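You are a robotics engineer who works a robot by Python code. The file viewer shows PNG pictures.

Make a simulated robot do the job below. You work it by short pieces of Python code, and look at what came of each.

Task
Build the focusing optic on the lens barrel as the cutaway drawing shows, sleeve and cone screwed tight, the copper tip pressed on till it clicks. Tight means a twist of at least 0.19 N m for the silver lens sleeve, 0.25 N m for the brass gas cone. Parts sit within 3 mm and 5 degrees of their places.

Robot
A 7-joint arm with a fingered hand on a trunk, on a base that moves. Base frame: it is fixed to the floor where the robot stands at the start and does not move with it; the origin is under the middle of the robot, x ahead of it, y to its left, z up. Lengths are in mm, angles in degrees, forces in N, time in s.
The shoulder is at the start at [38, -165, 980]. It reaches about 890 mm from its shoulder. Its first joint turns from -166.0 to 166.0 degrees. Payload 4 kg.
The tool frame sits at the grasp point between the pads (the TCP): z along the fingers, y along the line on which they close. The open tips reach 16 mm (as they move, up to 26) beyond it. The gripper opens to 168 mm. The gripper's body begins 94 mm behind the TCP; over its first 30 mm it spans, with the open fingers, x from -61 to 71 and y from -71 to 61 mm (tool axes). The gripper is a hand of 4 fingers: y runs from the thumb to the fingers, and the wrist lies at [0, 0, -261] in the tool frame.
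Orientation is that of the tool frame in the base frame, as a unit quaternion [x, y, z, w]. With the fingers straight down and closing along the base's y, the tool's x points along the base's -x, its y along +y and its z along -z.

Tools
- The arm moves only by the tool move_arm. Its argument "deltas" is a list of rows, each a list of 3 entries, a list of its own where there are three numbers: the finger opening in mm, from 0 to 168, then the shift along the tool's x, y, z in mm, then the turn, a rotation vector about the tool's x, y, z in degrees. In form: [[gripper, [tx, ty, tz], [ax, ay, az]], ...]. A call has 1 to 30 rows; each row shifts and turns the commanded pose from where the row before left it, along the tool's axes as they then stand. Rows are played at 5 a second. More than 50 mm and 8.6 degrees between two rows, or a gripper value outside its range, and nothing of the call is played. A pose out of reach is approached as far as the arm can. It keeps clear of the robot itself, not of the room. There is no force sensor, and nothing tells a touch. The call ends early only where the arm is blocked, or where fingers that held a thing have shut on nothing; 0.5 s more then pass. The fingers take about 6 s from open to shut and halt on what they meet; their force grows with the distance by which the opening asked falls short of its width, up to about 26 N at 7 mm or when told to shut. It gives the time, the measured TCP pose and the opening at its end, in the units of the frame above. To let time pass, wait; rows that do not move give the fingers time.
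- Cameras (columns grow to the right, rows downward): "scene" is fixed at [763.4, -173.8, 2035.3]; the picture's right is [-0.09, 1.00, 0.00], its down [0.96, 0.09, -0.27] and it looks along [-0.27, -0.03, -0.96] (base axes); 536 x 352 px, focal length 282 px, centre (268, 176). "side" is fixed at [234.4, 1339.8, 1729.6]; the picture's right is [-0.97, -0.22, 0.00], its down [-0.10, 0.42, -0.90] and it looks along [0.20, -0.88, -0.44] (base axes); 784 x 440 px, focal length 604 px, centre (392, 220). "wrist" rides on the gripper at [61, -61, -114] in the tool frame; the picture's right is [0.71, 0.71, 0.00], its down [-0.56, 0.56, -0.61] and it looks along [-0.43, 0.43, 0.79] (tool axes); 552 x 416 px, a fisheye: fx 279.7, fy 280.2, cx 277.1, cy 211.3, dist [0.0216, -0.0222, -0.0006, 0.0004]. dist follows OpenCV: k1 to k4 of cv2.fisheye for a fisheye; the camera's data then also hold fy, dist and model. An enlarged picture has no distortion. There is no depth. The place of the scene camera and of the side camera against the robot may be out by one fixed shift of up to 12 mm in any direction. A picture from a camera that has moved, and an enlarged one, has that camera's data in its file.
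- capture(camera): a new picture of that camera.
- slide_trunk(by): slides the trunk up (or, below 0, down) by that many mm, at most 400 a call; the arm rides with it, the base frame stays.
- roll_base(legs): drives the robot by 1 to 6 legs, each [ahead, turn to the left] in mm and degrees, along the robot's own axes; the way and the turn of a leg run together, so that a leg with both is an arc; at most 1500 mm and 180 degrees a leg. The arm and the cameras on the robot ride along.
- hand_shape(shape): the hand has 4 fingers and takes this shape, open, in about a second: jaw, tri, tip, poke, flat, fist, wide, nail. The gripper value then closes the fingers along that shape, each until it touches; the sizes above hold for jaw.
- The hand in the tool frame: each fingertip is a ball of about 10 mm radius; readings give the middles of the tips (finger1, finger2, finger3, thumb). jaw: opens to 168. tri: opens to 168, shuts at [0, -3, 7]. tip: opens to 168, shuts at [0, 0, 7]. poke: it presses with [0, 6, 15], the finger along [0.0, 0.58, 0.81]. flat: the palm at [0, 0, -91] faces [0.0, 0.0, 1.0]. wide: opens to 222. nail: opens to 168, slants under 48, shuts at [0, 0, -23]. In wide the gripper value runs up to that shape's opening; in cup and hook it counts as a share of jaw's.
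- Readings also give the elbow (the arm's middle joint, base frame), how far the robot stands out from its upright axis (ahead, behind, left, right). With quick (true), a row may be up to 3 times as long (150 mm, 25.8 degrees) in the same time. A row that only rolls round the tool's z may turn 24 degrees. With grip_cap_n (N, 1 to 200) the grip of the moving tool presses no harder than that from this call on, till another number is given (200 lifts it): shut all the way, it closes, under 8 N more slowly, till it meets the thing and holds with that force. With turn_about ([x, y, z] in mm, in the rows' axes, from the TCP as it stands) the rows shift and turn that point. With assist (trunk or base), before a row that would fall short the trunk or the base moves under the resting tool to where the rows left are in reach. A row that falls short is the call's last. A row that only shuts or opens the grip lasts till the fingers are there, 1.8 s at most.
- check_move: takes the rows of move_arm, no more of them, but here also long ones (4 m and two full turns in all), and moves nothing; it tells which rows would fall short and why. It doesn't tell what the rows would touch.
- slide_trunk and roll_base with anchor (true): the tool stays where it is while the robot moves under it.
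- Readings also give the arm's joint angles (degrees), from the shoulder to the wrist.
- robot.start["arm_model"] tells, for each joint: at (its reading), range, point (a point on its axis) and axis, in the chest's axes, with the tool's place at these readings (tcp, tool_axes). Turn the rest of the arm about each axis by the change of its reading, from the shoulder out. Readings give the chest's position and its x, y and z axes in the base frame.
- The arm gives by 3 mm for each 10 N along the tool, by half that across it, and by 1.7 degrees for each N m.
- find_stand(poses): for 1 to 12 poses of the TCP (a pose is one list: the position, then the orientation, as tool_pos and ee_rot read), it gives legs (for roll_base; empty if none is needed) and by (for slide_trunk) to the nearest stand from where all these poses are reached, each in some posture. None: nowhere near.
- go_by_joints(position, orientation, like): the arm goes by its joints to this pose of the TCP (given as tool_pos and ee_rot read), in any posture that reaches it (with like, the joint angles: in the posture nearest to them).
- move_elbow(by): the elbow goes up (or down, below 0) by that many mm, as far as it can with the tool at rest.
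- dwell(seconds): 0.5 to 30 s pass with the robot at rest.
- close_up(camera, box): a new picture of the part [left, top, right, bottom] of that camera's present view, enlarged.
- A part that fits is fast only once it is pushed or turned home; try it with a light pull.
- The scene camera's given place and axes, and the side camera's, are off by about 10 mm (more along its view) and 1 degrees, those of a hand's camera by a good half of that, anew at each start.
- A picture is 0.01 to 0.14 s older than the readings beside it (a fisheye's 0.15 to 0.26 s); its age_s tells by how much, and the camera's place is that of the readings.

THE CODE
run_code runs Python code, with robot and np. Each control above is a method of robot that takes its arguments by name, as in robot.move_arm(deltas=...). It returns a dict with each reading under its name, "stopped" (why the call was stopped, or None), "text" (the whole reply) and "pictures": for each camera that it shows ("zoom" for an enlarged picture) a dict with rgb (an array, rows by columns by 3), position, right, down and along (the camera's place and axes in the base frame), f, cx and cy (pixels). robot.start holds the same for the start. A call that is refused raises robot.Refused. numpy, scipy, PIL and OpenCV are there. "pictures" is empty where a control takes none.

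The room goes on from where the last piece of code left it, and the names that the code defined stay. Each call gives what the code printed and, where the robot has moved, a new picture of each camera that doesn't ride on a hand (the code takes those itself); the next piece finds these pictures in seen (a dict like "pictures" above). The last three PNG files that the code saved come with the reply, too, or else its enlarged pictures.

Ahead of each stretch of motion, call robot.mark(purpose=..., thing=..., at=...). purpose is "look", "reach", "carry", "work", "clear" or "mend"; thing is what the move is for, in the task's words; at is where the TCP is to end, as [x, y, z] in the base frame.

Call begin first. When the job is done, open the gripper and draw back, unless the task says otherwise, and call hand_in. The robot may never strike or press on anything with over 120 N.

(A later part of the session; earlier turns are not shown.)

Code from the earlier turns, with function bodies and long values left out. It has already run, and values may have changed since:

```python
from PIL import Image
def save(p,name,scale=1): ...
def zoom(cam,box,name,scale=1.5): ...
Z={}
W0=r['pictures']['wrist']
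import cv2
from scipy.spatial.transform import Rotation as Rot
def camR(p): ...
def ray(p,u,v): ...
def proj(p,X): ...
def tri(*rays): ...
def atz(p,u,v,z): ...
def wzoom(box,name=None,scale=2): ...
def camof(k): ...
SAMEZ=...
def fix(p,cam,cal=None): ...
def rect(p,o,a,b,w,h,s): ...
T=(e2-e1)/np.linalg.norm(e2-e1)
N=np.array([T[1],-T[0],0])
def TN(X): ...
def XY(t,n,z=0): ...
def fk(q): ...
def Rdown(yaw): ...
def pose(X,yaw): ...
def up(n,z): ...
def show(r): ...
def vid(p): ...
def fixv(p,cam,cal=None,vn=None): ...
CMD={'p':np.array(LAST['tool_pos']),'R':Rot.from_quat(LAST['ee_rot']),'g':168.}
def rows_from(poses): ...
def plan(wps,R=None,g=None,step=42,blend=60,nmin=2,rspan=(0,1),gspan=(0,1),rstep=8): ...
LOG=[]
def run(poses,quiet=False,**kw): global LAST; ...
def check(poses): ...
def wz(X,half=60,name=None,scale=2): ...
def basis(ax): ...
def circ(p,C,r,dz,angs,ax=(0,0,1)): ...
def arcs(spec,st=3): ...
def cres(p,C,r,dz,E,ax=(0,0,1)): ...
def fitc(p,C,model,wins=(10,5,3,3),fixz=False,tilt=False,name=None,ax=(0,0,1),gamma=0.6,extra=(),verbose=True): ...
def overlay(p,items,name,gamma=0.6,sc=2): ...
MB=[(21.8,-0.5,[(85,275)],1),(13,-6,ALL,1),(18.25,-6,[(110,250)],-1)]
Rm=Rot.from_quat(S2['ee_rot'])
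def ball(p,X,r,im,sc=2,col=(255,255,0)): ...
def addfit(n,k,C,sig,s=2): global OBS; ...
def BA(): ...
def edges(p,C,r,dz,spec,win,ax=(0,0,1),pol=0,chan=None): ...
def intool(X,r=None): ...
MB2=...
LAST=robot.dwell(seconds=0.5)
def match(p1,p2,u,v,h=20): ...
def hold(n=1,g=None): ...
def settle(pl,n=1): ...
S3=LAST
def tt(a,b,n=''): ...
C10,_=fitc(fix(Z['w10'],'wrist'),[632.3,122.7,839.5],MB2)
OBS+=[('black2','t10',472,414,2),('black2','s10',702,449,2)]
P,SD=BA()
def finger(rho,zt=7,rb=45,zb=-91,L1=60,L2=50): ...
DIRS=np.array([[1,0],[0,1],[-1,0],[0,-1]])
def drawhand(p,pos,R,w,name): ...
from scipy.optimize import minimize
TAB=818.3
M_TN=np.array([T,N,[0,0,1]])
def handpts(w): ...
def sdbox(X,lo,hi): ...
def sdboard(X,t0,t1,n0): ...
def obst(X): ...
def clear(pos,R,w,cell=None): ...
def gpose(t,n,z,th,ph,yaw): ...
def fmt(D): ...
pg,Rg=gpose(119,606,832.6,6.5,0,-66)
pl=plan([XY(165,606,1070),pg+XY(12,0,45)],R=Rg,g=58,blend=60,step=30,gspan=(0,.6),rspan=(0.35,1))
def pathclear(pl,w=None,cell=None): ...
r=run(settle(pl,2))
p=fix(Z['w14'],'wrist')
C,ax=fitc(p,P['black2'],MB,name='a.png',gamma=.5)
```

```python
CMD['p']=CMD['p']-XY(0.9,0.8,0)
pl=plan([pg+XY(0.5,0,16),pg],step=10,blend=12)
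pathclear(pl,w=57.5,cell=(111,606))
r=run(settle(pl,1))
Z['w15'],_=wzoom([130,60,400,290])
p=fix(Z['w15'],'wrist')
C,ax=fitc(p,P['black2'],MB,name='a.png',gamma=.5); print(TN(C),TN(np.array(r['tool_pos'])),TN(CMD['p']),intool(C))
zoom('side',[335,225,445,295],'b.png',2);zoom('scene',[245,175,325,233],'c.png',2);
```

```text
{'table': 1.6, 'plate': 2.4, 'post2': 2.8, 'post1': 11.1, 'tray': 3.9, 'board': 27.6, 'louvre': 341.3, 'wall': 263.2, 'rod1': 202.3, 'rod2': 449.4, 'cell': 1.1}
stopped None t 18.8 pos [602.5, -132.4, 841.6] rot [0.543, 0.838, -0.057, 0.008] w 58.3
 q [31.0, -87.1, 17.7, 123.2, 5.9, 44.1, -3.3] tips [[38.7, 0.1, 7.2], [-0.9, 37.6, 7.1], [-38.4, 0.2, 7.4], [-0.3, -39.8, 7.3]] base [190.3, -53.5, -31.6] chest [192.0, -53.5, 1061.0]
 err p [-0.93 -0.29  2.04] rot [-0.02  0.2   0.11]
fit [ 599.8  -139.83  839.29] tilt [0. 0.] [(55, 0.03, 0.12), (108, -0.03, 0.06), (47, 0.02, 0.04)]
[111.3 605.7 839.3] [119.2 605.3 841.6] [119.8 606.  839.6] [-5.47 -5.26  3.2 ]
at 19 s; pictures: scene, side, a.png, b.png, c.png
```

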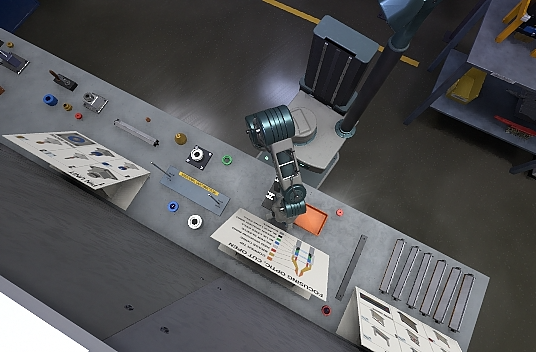

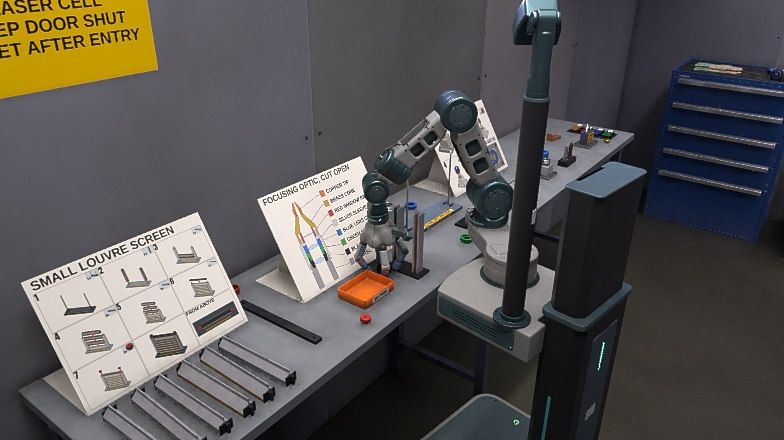

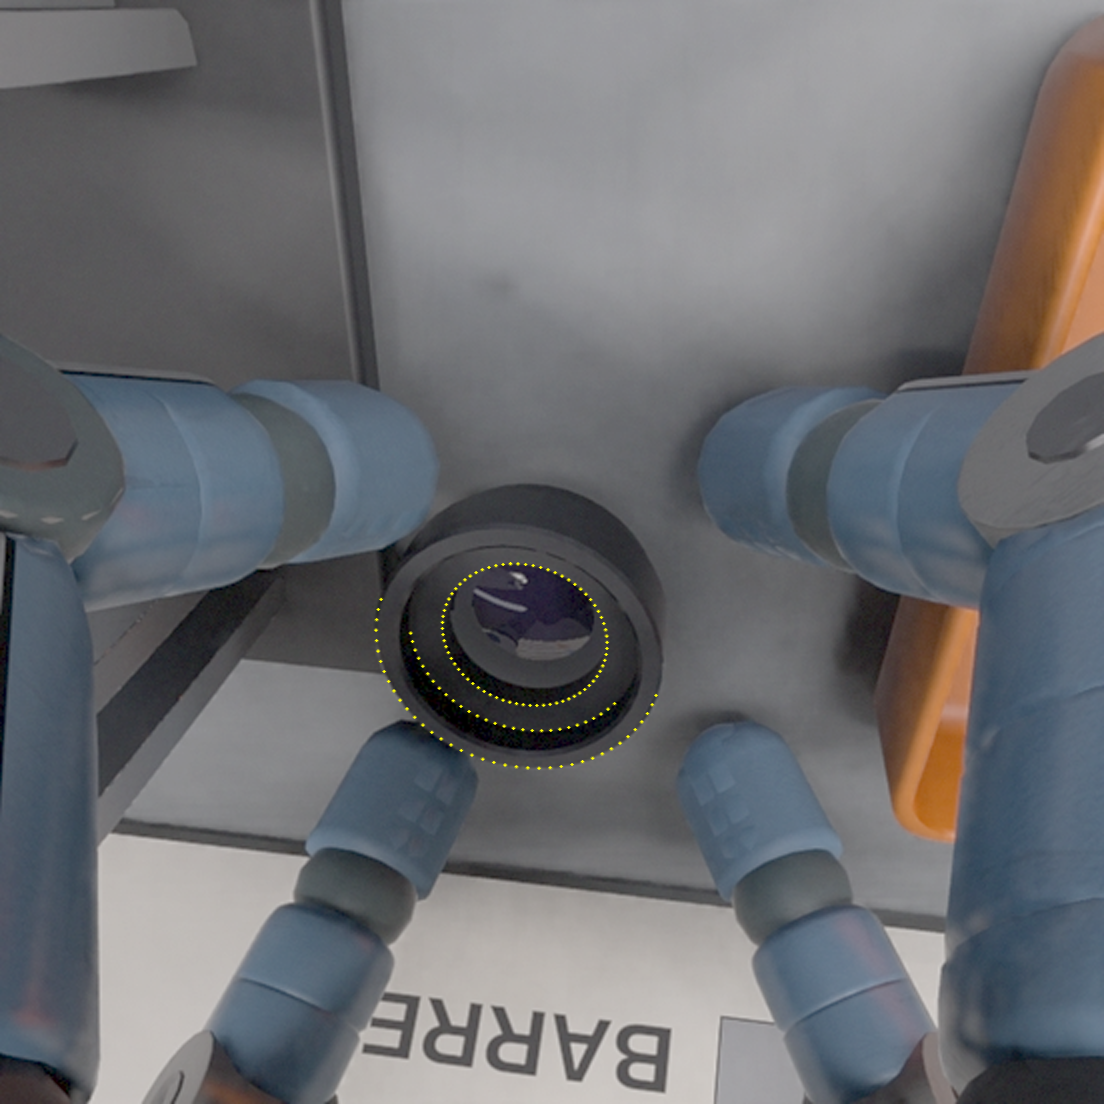

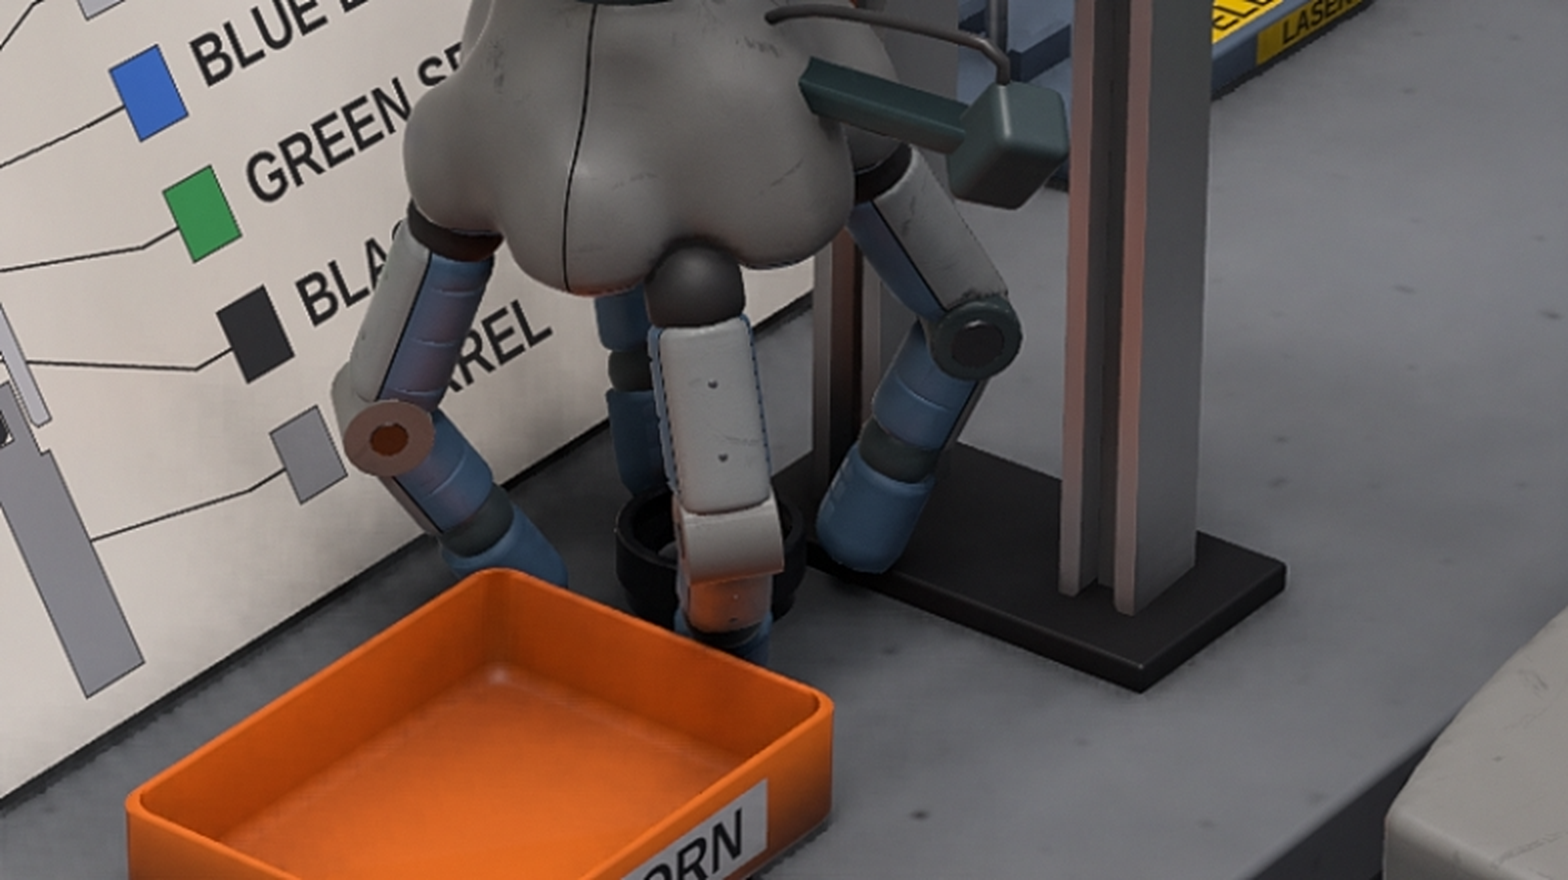

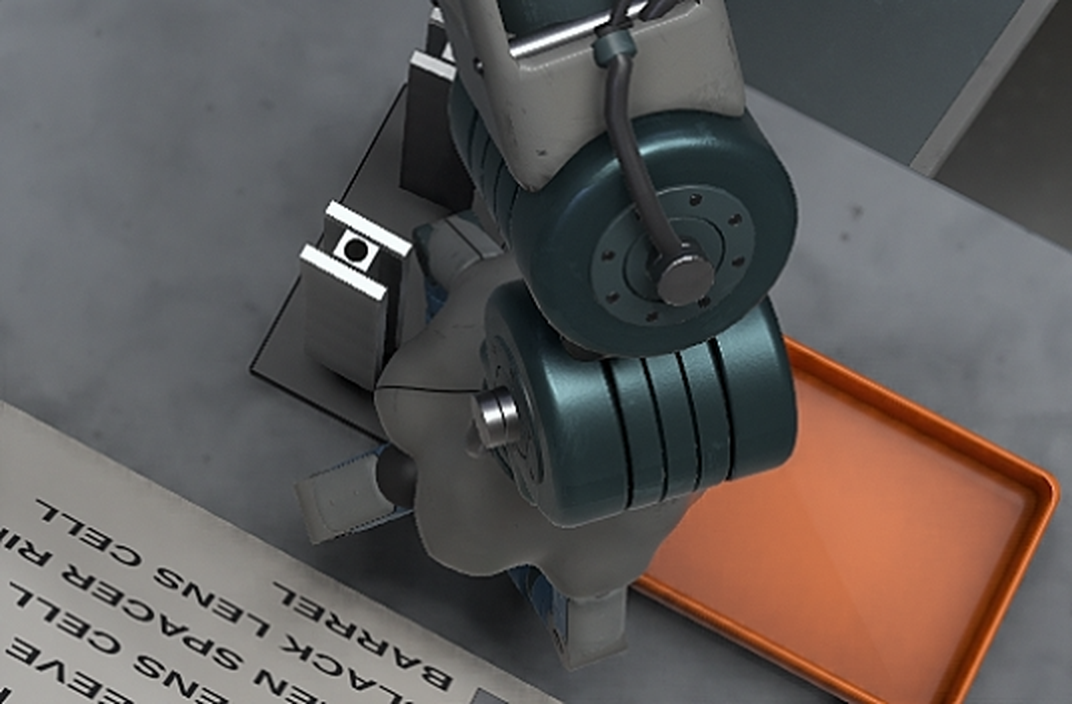

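```python
pg2,Rg2=gpose(128,610.5,831.0,1.5,0,-62.2)
pl=plan([pg2],R=Rg2,g=47,step=2.5)
pathclear(pl)
r=run(settle(pl,1),grip_cap_n=200)
Z['w16'],_=wzoom([165,85,370,270])
p=fix(Z['w16'],'wrist')
C,ax=fitc(p,np.array(r['tool_pos'])-XY(3,0,1),MB,wins=(25,12,6,3,3),name='a.png',gamma=.5); print(TN(C),TN(np.array(r['tool_pos'])),TN(CMD['p']),intool(C))
zoom('side',[335,225,445,295],'b.png',2);zoom('scene',[245,175,325,233],'c.png',2);
```

```text
{'table': 1.7, 'plate': 2.3, 'post2': 2.7, 'post1': 12.0, 'tray': 2.5, 'board': 23.3, 'louvre': 339.6, 'wall': 258.4, 'rod1': 203.1, 'rod2': 450.2}
stopped None t 20.7 pos [611.6, -124.5, 840.0] rot [0.516, 0.857, -0.015, 0.003] w 52.5
 q [33.0, -86.2, 17.4, 123.7, 1.6, 40.0, -7.1] tips [[28.6, -0.1, 3.9], [0.1, 25.4, 3.1], [-28.3, 0.2, 4.3], [-0.1, -32.2, 3.6]] base [190.3, -53.5, -31.6] chest [192.1, -53.6, 1060.9]
 err p [0.69 1.71 2.  ] rot [-0.27 -0.    0.1 ]
fit [ 606.26 -126.75  839.28] tilt [0. 0.] [(56, 0.05, 0.12), (96, -0.03, 0.06), (47, 0.04, 0.07)]
[125.8 606.5 839.3] [130.  610.4 840. ] [128.2 610.5 838. ] [ 0.52 -5.76  0.84]
at 21 s; pictures: scene, side, a.png, b.png, c.png
```

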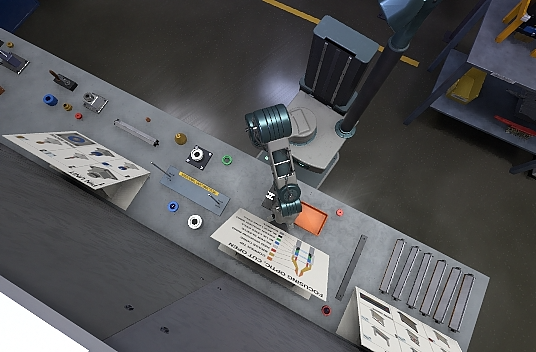

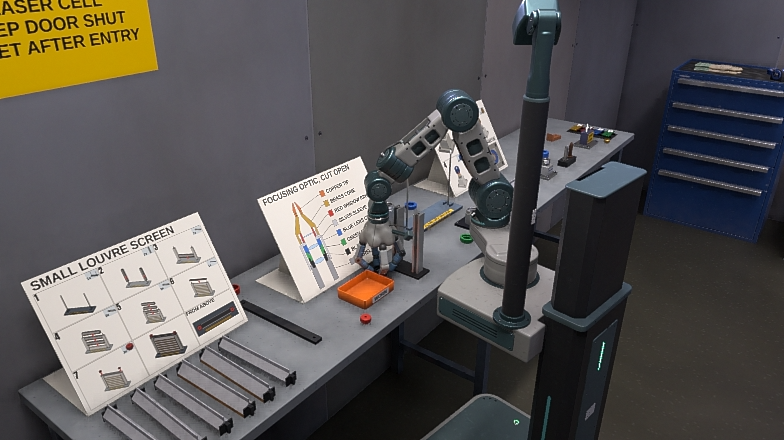

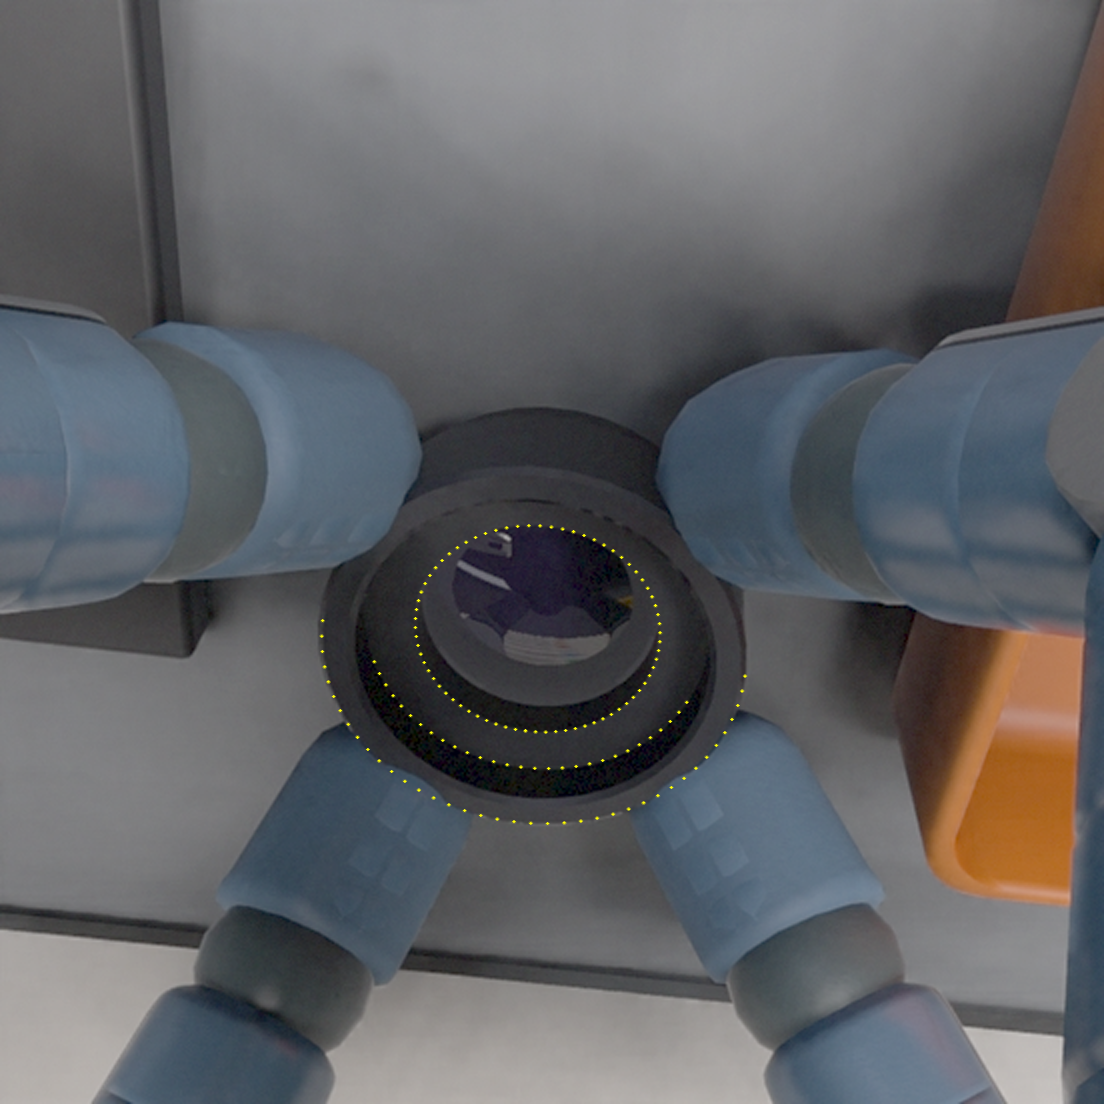

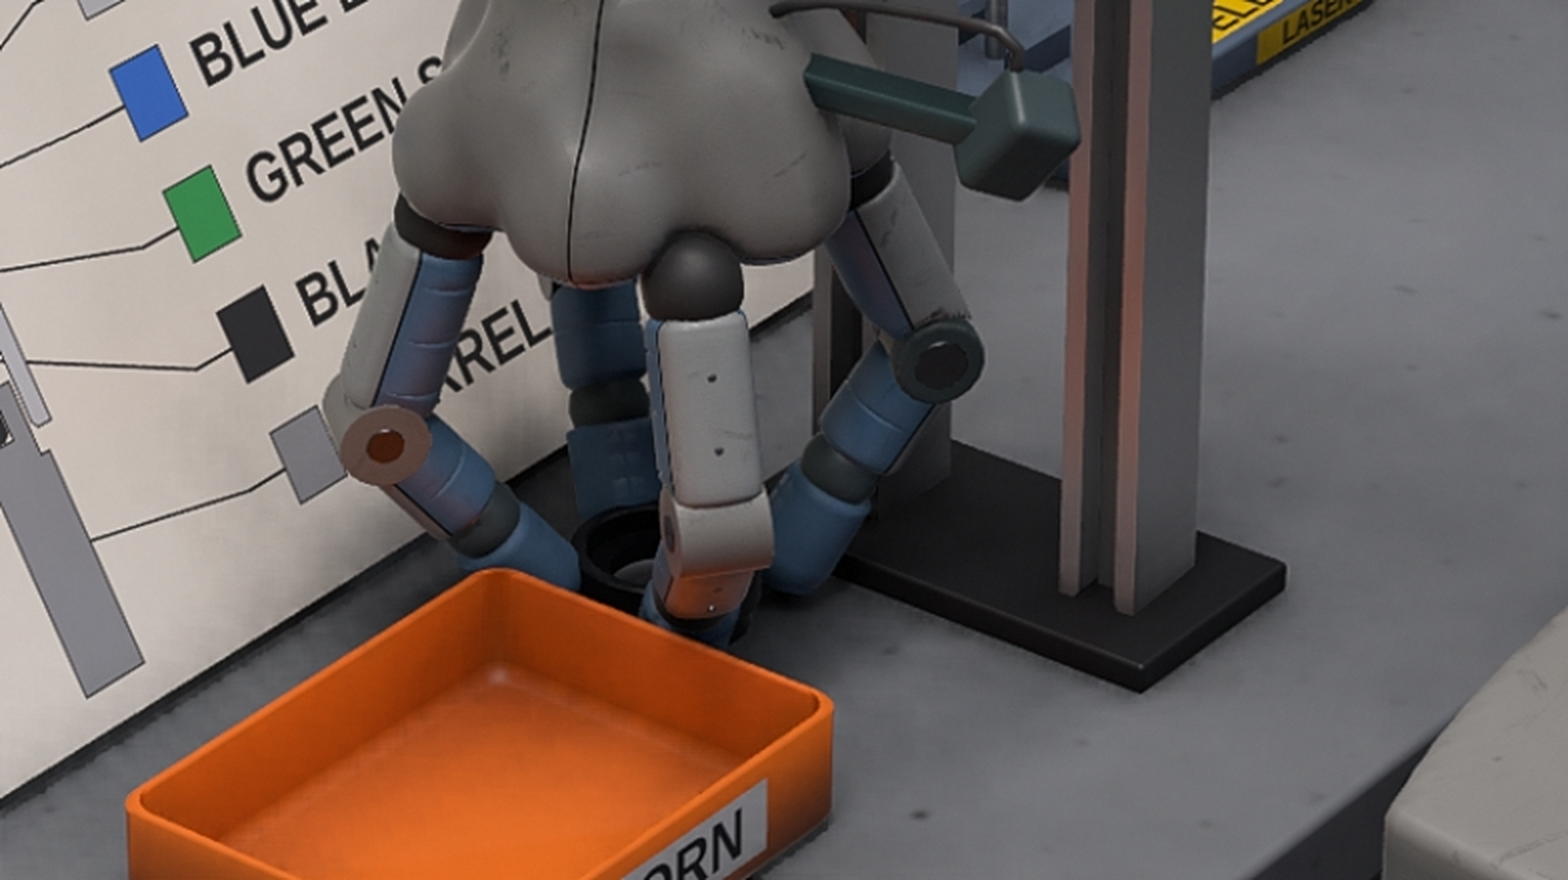

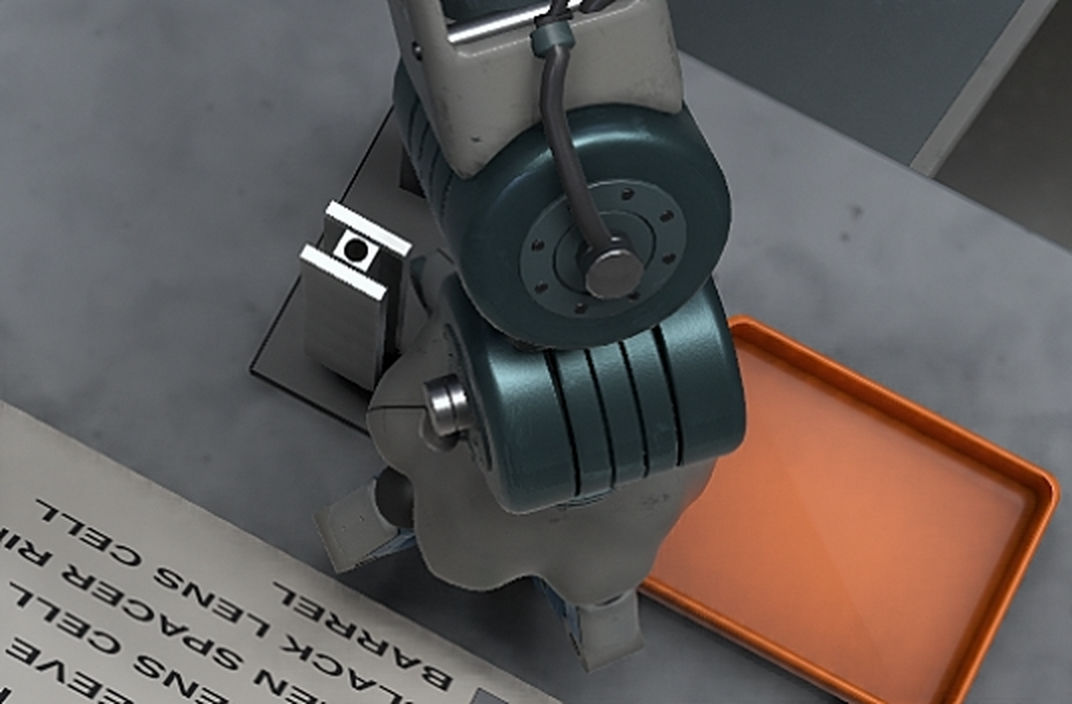

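```python
# wrist camera in the tool frame
RC=camR(W0); RC=Rot.from_quat([0,1,0,0]).inv().as_matrix()@RC
a_=np.radians(37.85); RC=np.array([[.70711,.70711,0],[-.70711*np.cos(a_),.70711*np.cos(a_),-np.sin(a_)],[-.70711*np.sin(a_),.70711*np.sin(a_),np.cos(a_)]]).T
for k,lg in [('w14',-3),('w15',-2),('w16',-1)]:
    rr=LOG[lg][1]; print(intool(Z[k]['position'],rr), np.degrees(Rot.from_matrix(Rot.from_quat(rr['ee_rot']).inv().as_matrix()@camR(Z[k])@RC.T).as_rotvec()))
def tview(p):
    q=dict(p); q['position']=np.array([60.7,-60.7,-113.7]); q['right'],q['down'],q['along']=RC.T
    return fix(q,'wrist')
def warp(p,f=800,cx=300,cy=310,n=552):
    s=f/p['f']; Mx=np.array([[s,0,cx-p['cx']*s],[0,s,cy-p['cy']*s]]); q=dict(p); q.pop('_g',None)
    q['rgb']=cv2.warpAffine(p['rgb'],Mx,(n,n),flags=cv2.INTER_CUBIC); q['f']=f;q['cx']=cx;q['cy']=cy; return q
for k,tips,nm in [('w10',[[37.4, 0.0, 6.6], [-0.1, 36.8, 7.8], [-36.8, -0.1, 7.2], [0.0, -37.2, 5.1]],'a.png'),('w11',[[28.8, -0.1, 6.1], [-0.4, 27.8, 6.0], [-29.1, 0.1, 6.2], [0.0, -28.9, 6.0]],'b.png'),('w16',LAST['fingertips'],'c.png')]:
    p=tview(warp(Z[k])); im=cv2.resize((255*(p['rgb']/255.)**.55).astype(np.uint8),None,fx=2,fy=2,interpolation=cv2.INTER_CUBIC)
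    for f in tips: ball(p,np.array(f),9.3,im)
    Image.fromarray(im).save(nm)
```

```text
[  60.07  -60.16 -112.95] [-0.06 -0.02 -0.04]
[  60.63  -59.49 -114.56] [-0.04 -0.   -0.02]
[  60.36  -63.05 -112.97] [-0.08  0.   -0.09]
at 21 s; pictures: a.png, b.png, c.png
```

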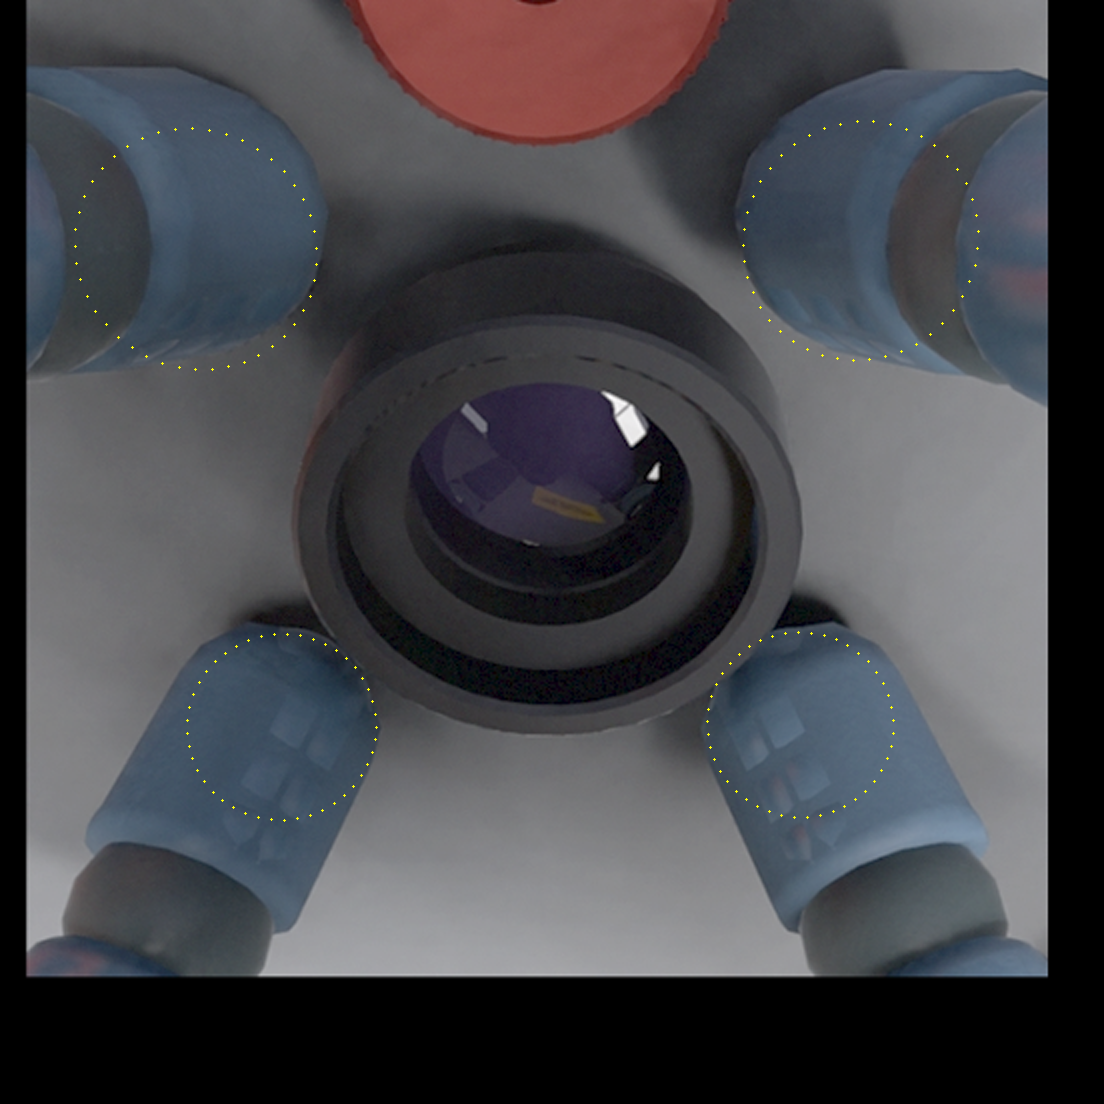

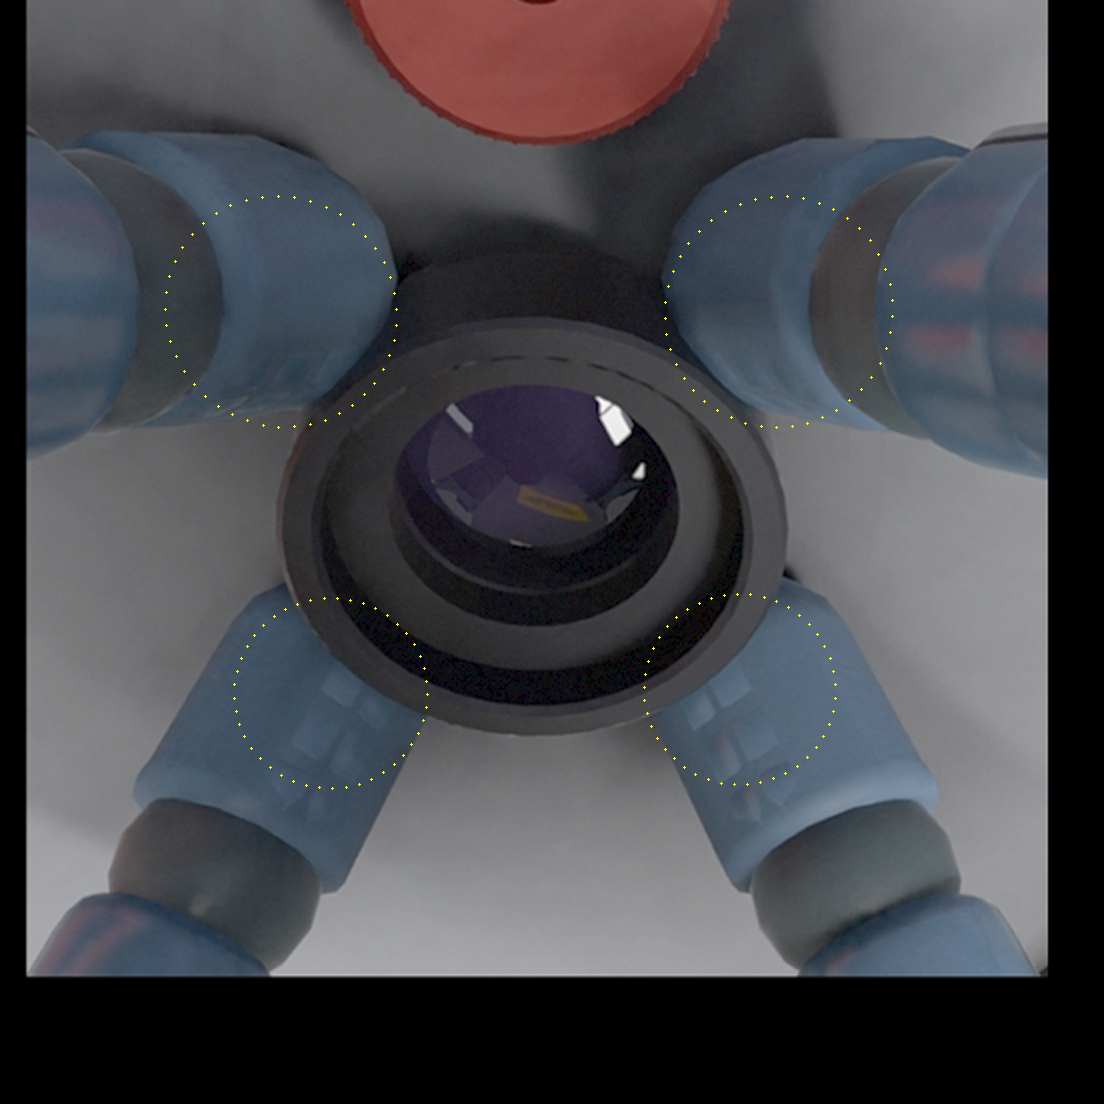

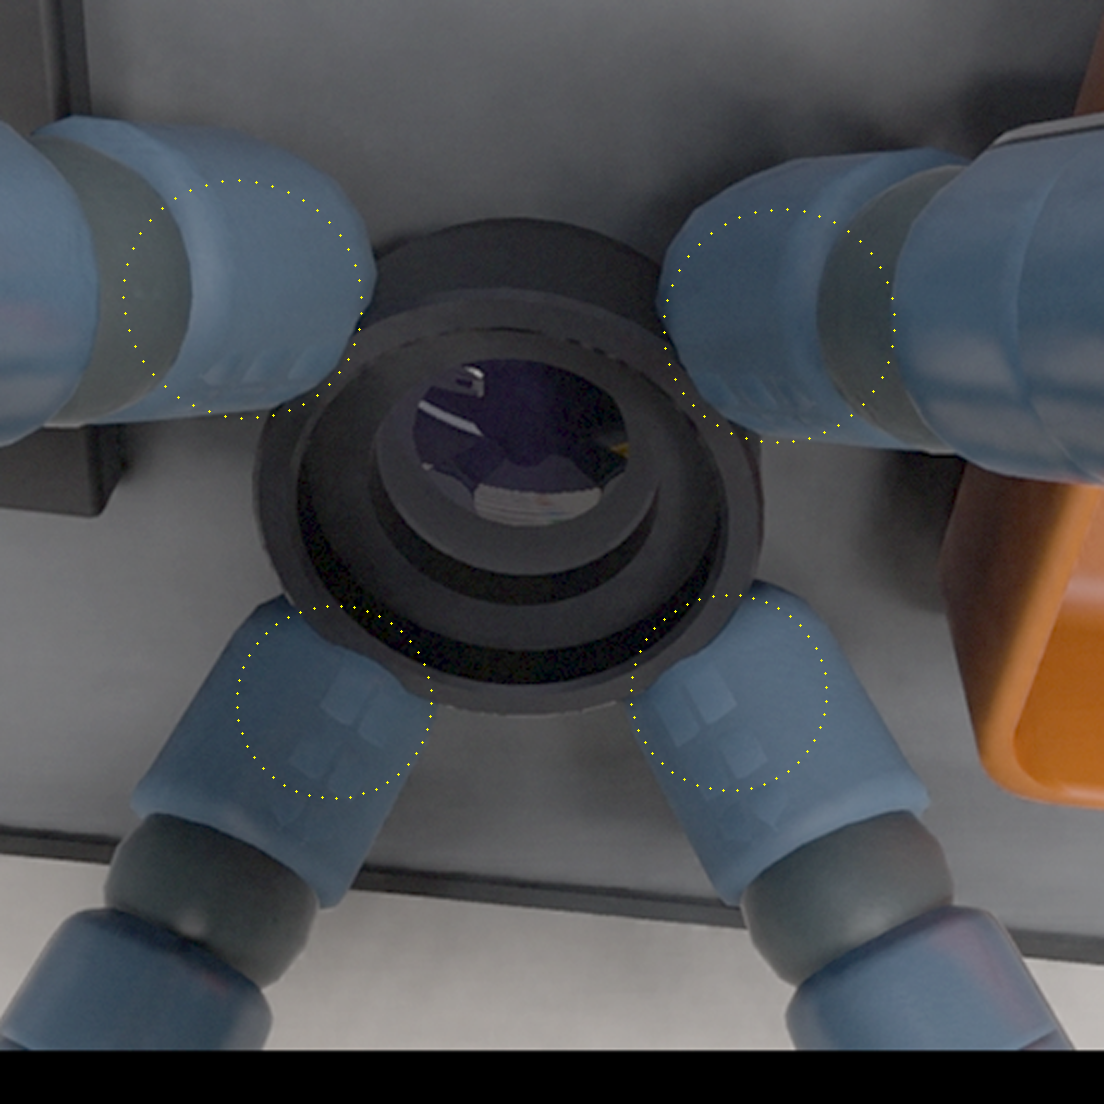

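```python
def inhand(model,C0=(0,0,1),name=None,box=[165,85,370,270],wins=(25,12,6,3,3),tilt=True,gamma=.55):
    z,_=wzoom(box); p=tview(z)
    # flip to a z-up frame (x,-y,-z) for the fitter
    Fm=np.diag([1.,-1,-1]); q=dict(p); q['position']=Fm@p['position']; q['right'],q['down'],q['along']=(Fm@camR(p)).T
    C,ax=fitc(q,Fm@np.array(C0,float),model,wins=wins,verbose=False)
    C,ax=fitc(q,C,model,wins=(4,3),tilt=tilt,name=name,gamma=gamma)
    return Fm@C,ax,q
C,ax,q=inhand(MB,(0,-3,1)); print(C)
LAST=robot.dwell(seconds=1.0); show(LAST)
C,ax,q=inhand(MB,C,'a.png'); print(C)
```

```text
fit [ 0.53  3.8  -0.38] tilt [-1.81  2.29] [(56, 0.03, 0.17), (97, -0.02, 0.03), (47, 0.02, 0.04)]
[ 0.53 -3.8   0.38]
stopped None t 21.7 pos [611.7, -124.4, 840.0] rot [0.516, 0.857, -0.015, 0.003] w 52.7
 q [33.0, -86.2, 17.5, 123.7, 1.6, 40.0, -7.1] tips [[28.6, -0.1, 3.9], [0.1, 25.4, 3.1], [-28.3, 0.2, 4.3], [-0.1, -32.2, 3.6]] base [190.3, -53.5, -31.6] chest [192.2, -53.6, 1060.9]
fit [ 0.59  3.74 -0.41] tilt [-1.62  1.93] [(55, 0.04, 0.17), (98, -0.01, 0.02), (47, 0.01, 0.02)]
[ 0.59 -3.74  0.41]
at 22 s; pictures: scene, side, a.png
```

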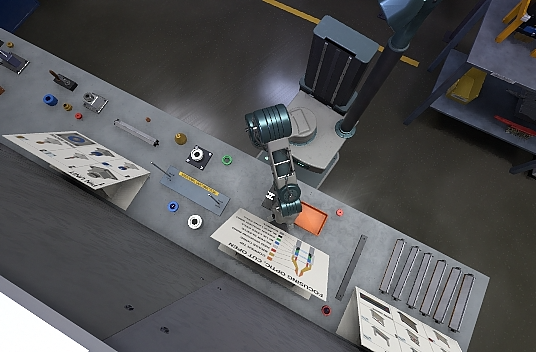

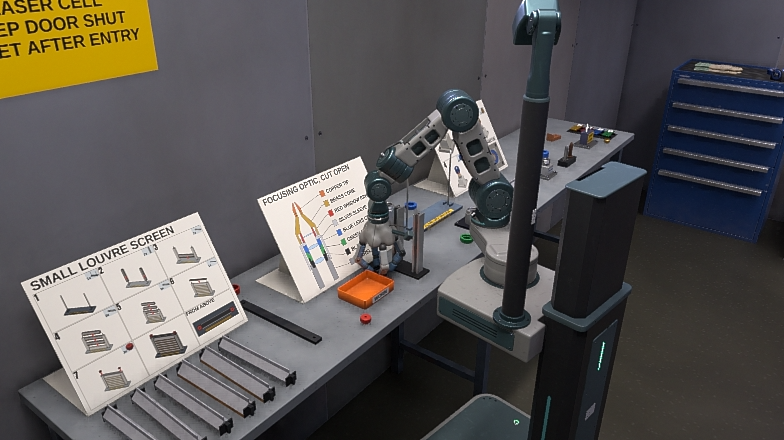

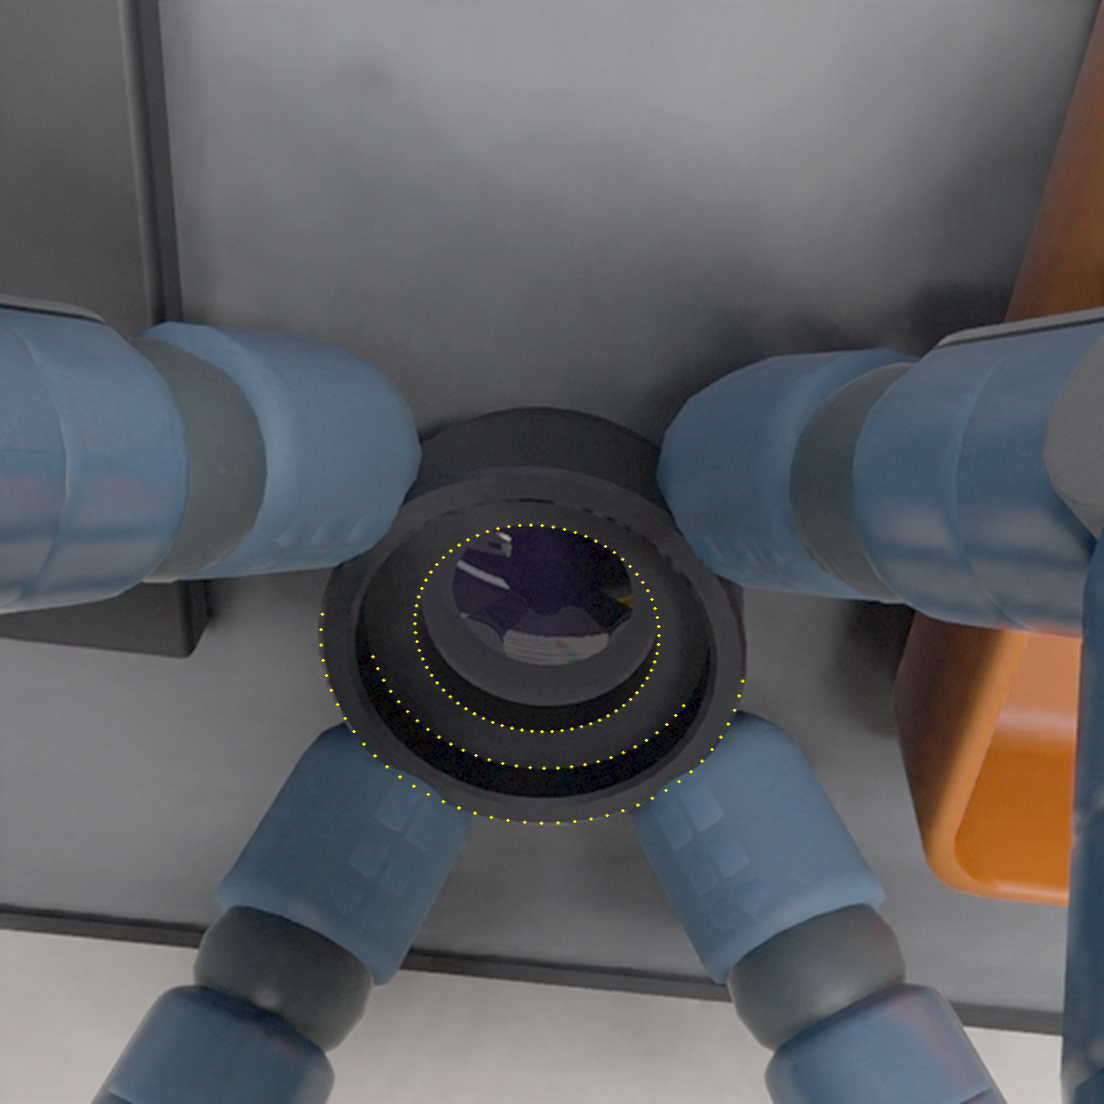

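```python
r=run(plan([CMD['p']+XY(1,0,7)],step=4))
for i in range(4):
    C,ax,q=inhand(MB,C,'a.png'); print(LAST['clock'],C,LAST['gripper_width'],np.array(LAST['fingertips']).tolist())
    if i<3: LAST=robot.dwell(seconds=0.7)
```

```text
stopped None t 22.7 pos [611.5, -124.5, 844.1] rot [0.516, 0.856, -0.014, 0.002] w 51.9
 q [32.9, -86.1, 16.5, 123.4, 1.5, 41.1, -7.2] tips [[28.6, -0.1, 3.9], [0.1, 25.4, 3.1], [-28.3, 0.2, 4.3], [-0.1, -32.2, 3.6]] base [190.3, -53.5, -31.6] chest [192.5, -53.5, 1060.9]
 err p [ 0.19  0.8  -0.9 ] rot [-0.12  0.03  0.04]
fit [ 0.46  3.91 -0.7 ] tilt [-2.79  3.37] [(57, 0.05, 0.16), (93, -0.02, 0.03), (47, 0.01, 0.04)]
22.7 [ 0.46 -3.91  0.7 ] 51.9 [[28.6, -0.1, 3.9], [0.1, 25.4, 3.1], [-28.3, 0.2, 4.3], [-0.1, -32.2, 3.6]]
fit [ 0.48  4.03 -0.9 ] tilt [-2.88  3.89] [(58, 0.02, 0.16), (93, -0.02, 0.03), (47, 0.02, 0.05)]
23.4 [ 0.48 -4.03  0.9 ] 51.6 [[28.6, -0.1, 3.9], [0.1, 25.4, 3.1], [-28.3, 0.2, 4.3], [0.5, -31.8, 5.6]]
fit [ 0.5   3.96 -1.01] tilt [-2.61  3.74] [(57, 0.01, 0.16), (94, -0.02, 0.03), (47, 0.04, 0.05)]
24.1 [ 0.5  -3.96  1.01] 51.9 [[28.6, -0.1, 3.9], [0.1, 25.4, 3.1], [-28.3, 0.2, 4.3], [0.5, -31.8, 5.6]]
fit [ 0.52  4.01 -0.8 ] tilt [-2.85  3.7 ] [(57, 0.05, 0.16), (92, -0.02, 0.03), (47, 0.03, 0.04)]
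24.8 [ 0.52 -4.01  0.8 ] 51.4 [[28.6, -0.1, 3.9], [0.1, 25.4, 3.1], [-28.3, 0.2, 4.3], [0.5, -31.8, 5.6]]
at 25 s; pictures: scene, side, a.png
```

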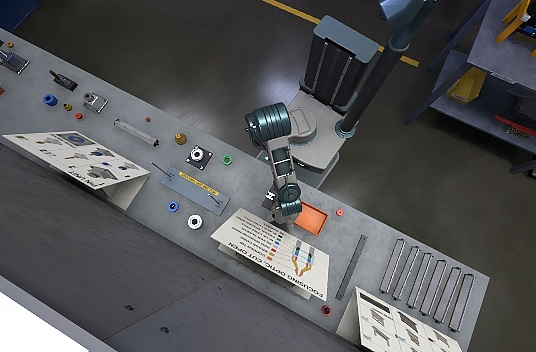

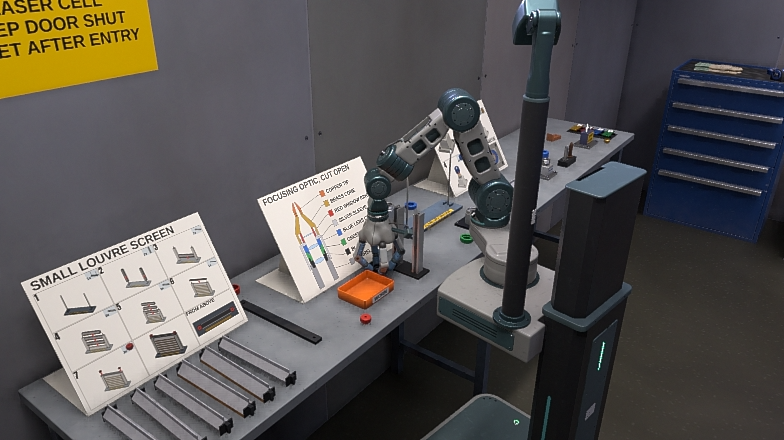

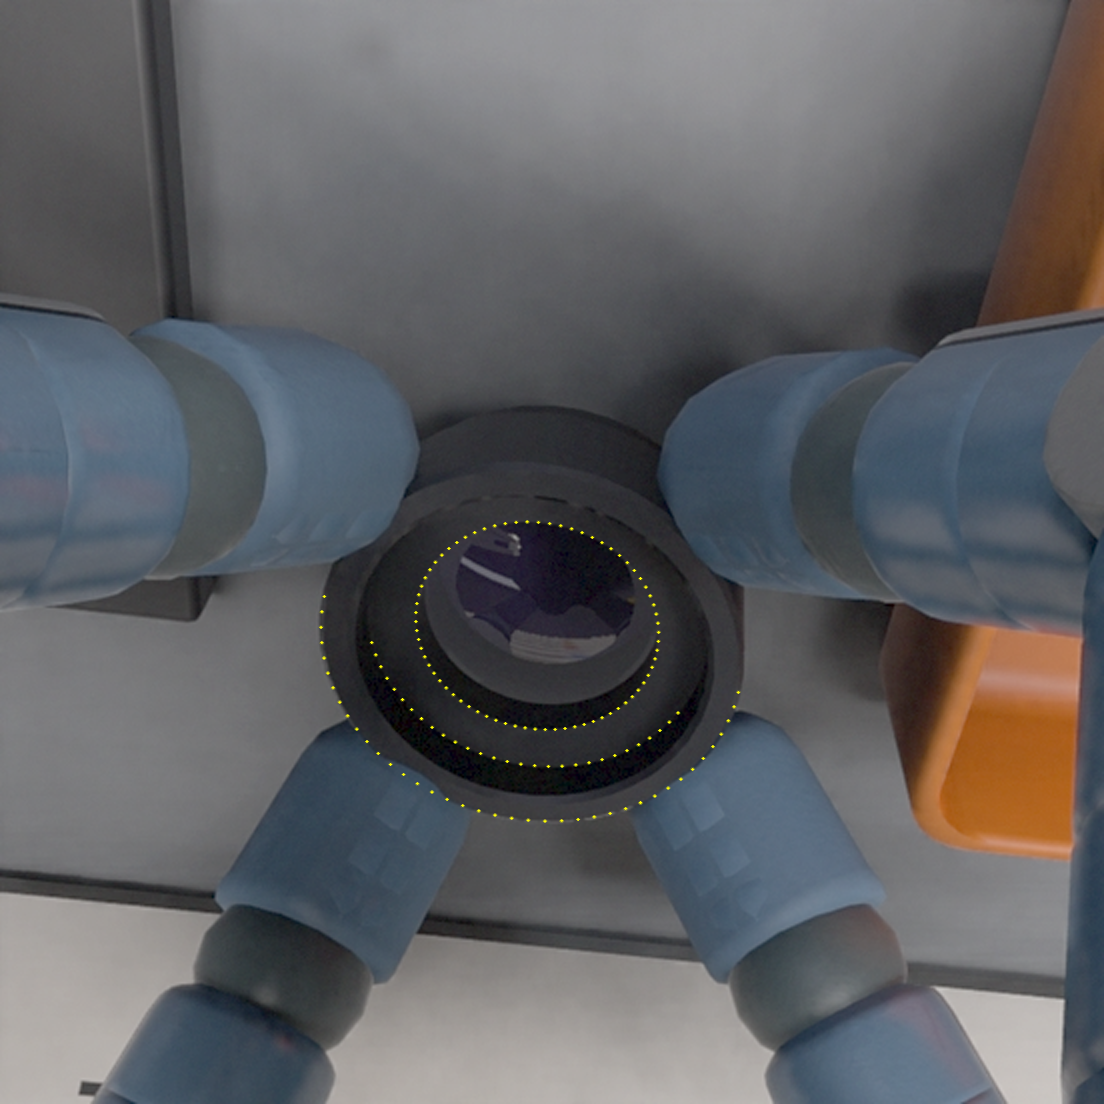

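```python
pg3,Rg3=gpose(127.6,610.3,830.0,1.2,0,-62.2)
pl=plan([pg3+XY(2.6,3.0,0.8)],R=Rg3,step=4); pathclear(pl,w=40)
r=run(pl,quiet=True)
r=run(hold(1,g=55)+[(pg3,Rg3,55)]*2)
C,ax,q=inhand(MB,(0,0,0),'a.png'); print(C)
```

```text
{'table': 2.5, 'plate': 11.0, 'post2': 2.2, 'post1': 24.7, 'tray': 2.2, 'board': 21.9, 'louvre': 339.2, 'wall': 257.4, 'rod1': 214.1, 'rod2': 461.8}
 err p [0.56 1.35 1.4 ] rot [0.02 0.17 0.09]
stopped None t 27.1 pos [611.0, -126.1, 837.0] rot [0.516, 0.857, -0.01, 0.0] w 53.9
 q [33.3, -85.7, 17.5, 123.9, 0.9, 39.5, -7.5] tips [[30.3, 0.3, 4.2], [0.3, 28.7, 3.2], [-30.7, 0.4, 5.4], [-0.6, -32.8, 5.9]] base [190.3, -53.5, -31.6] chest [192.3, -53.5, 1060.9]
 err p [0.45 0.43 0.  ] rot [0.12 0.11 0.09]
fit [0.5  3.19 1.16] tilt [-0.53  0.91] [(63, 0.1, 0.19), (101, -0.03, 0.03), (47, 0.01, 0.03)]
[ 0.5  -3.19 -1.16]
at 27 s; pictures: scene, side, a.png
```

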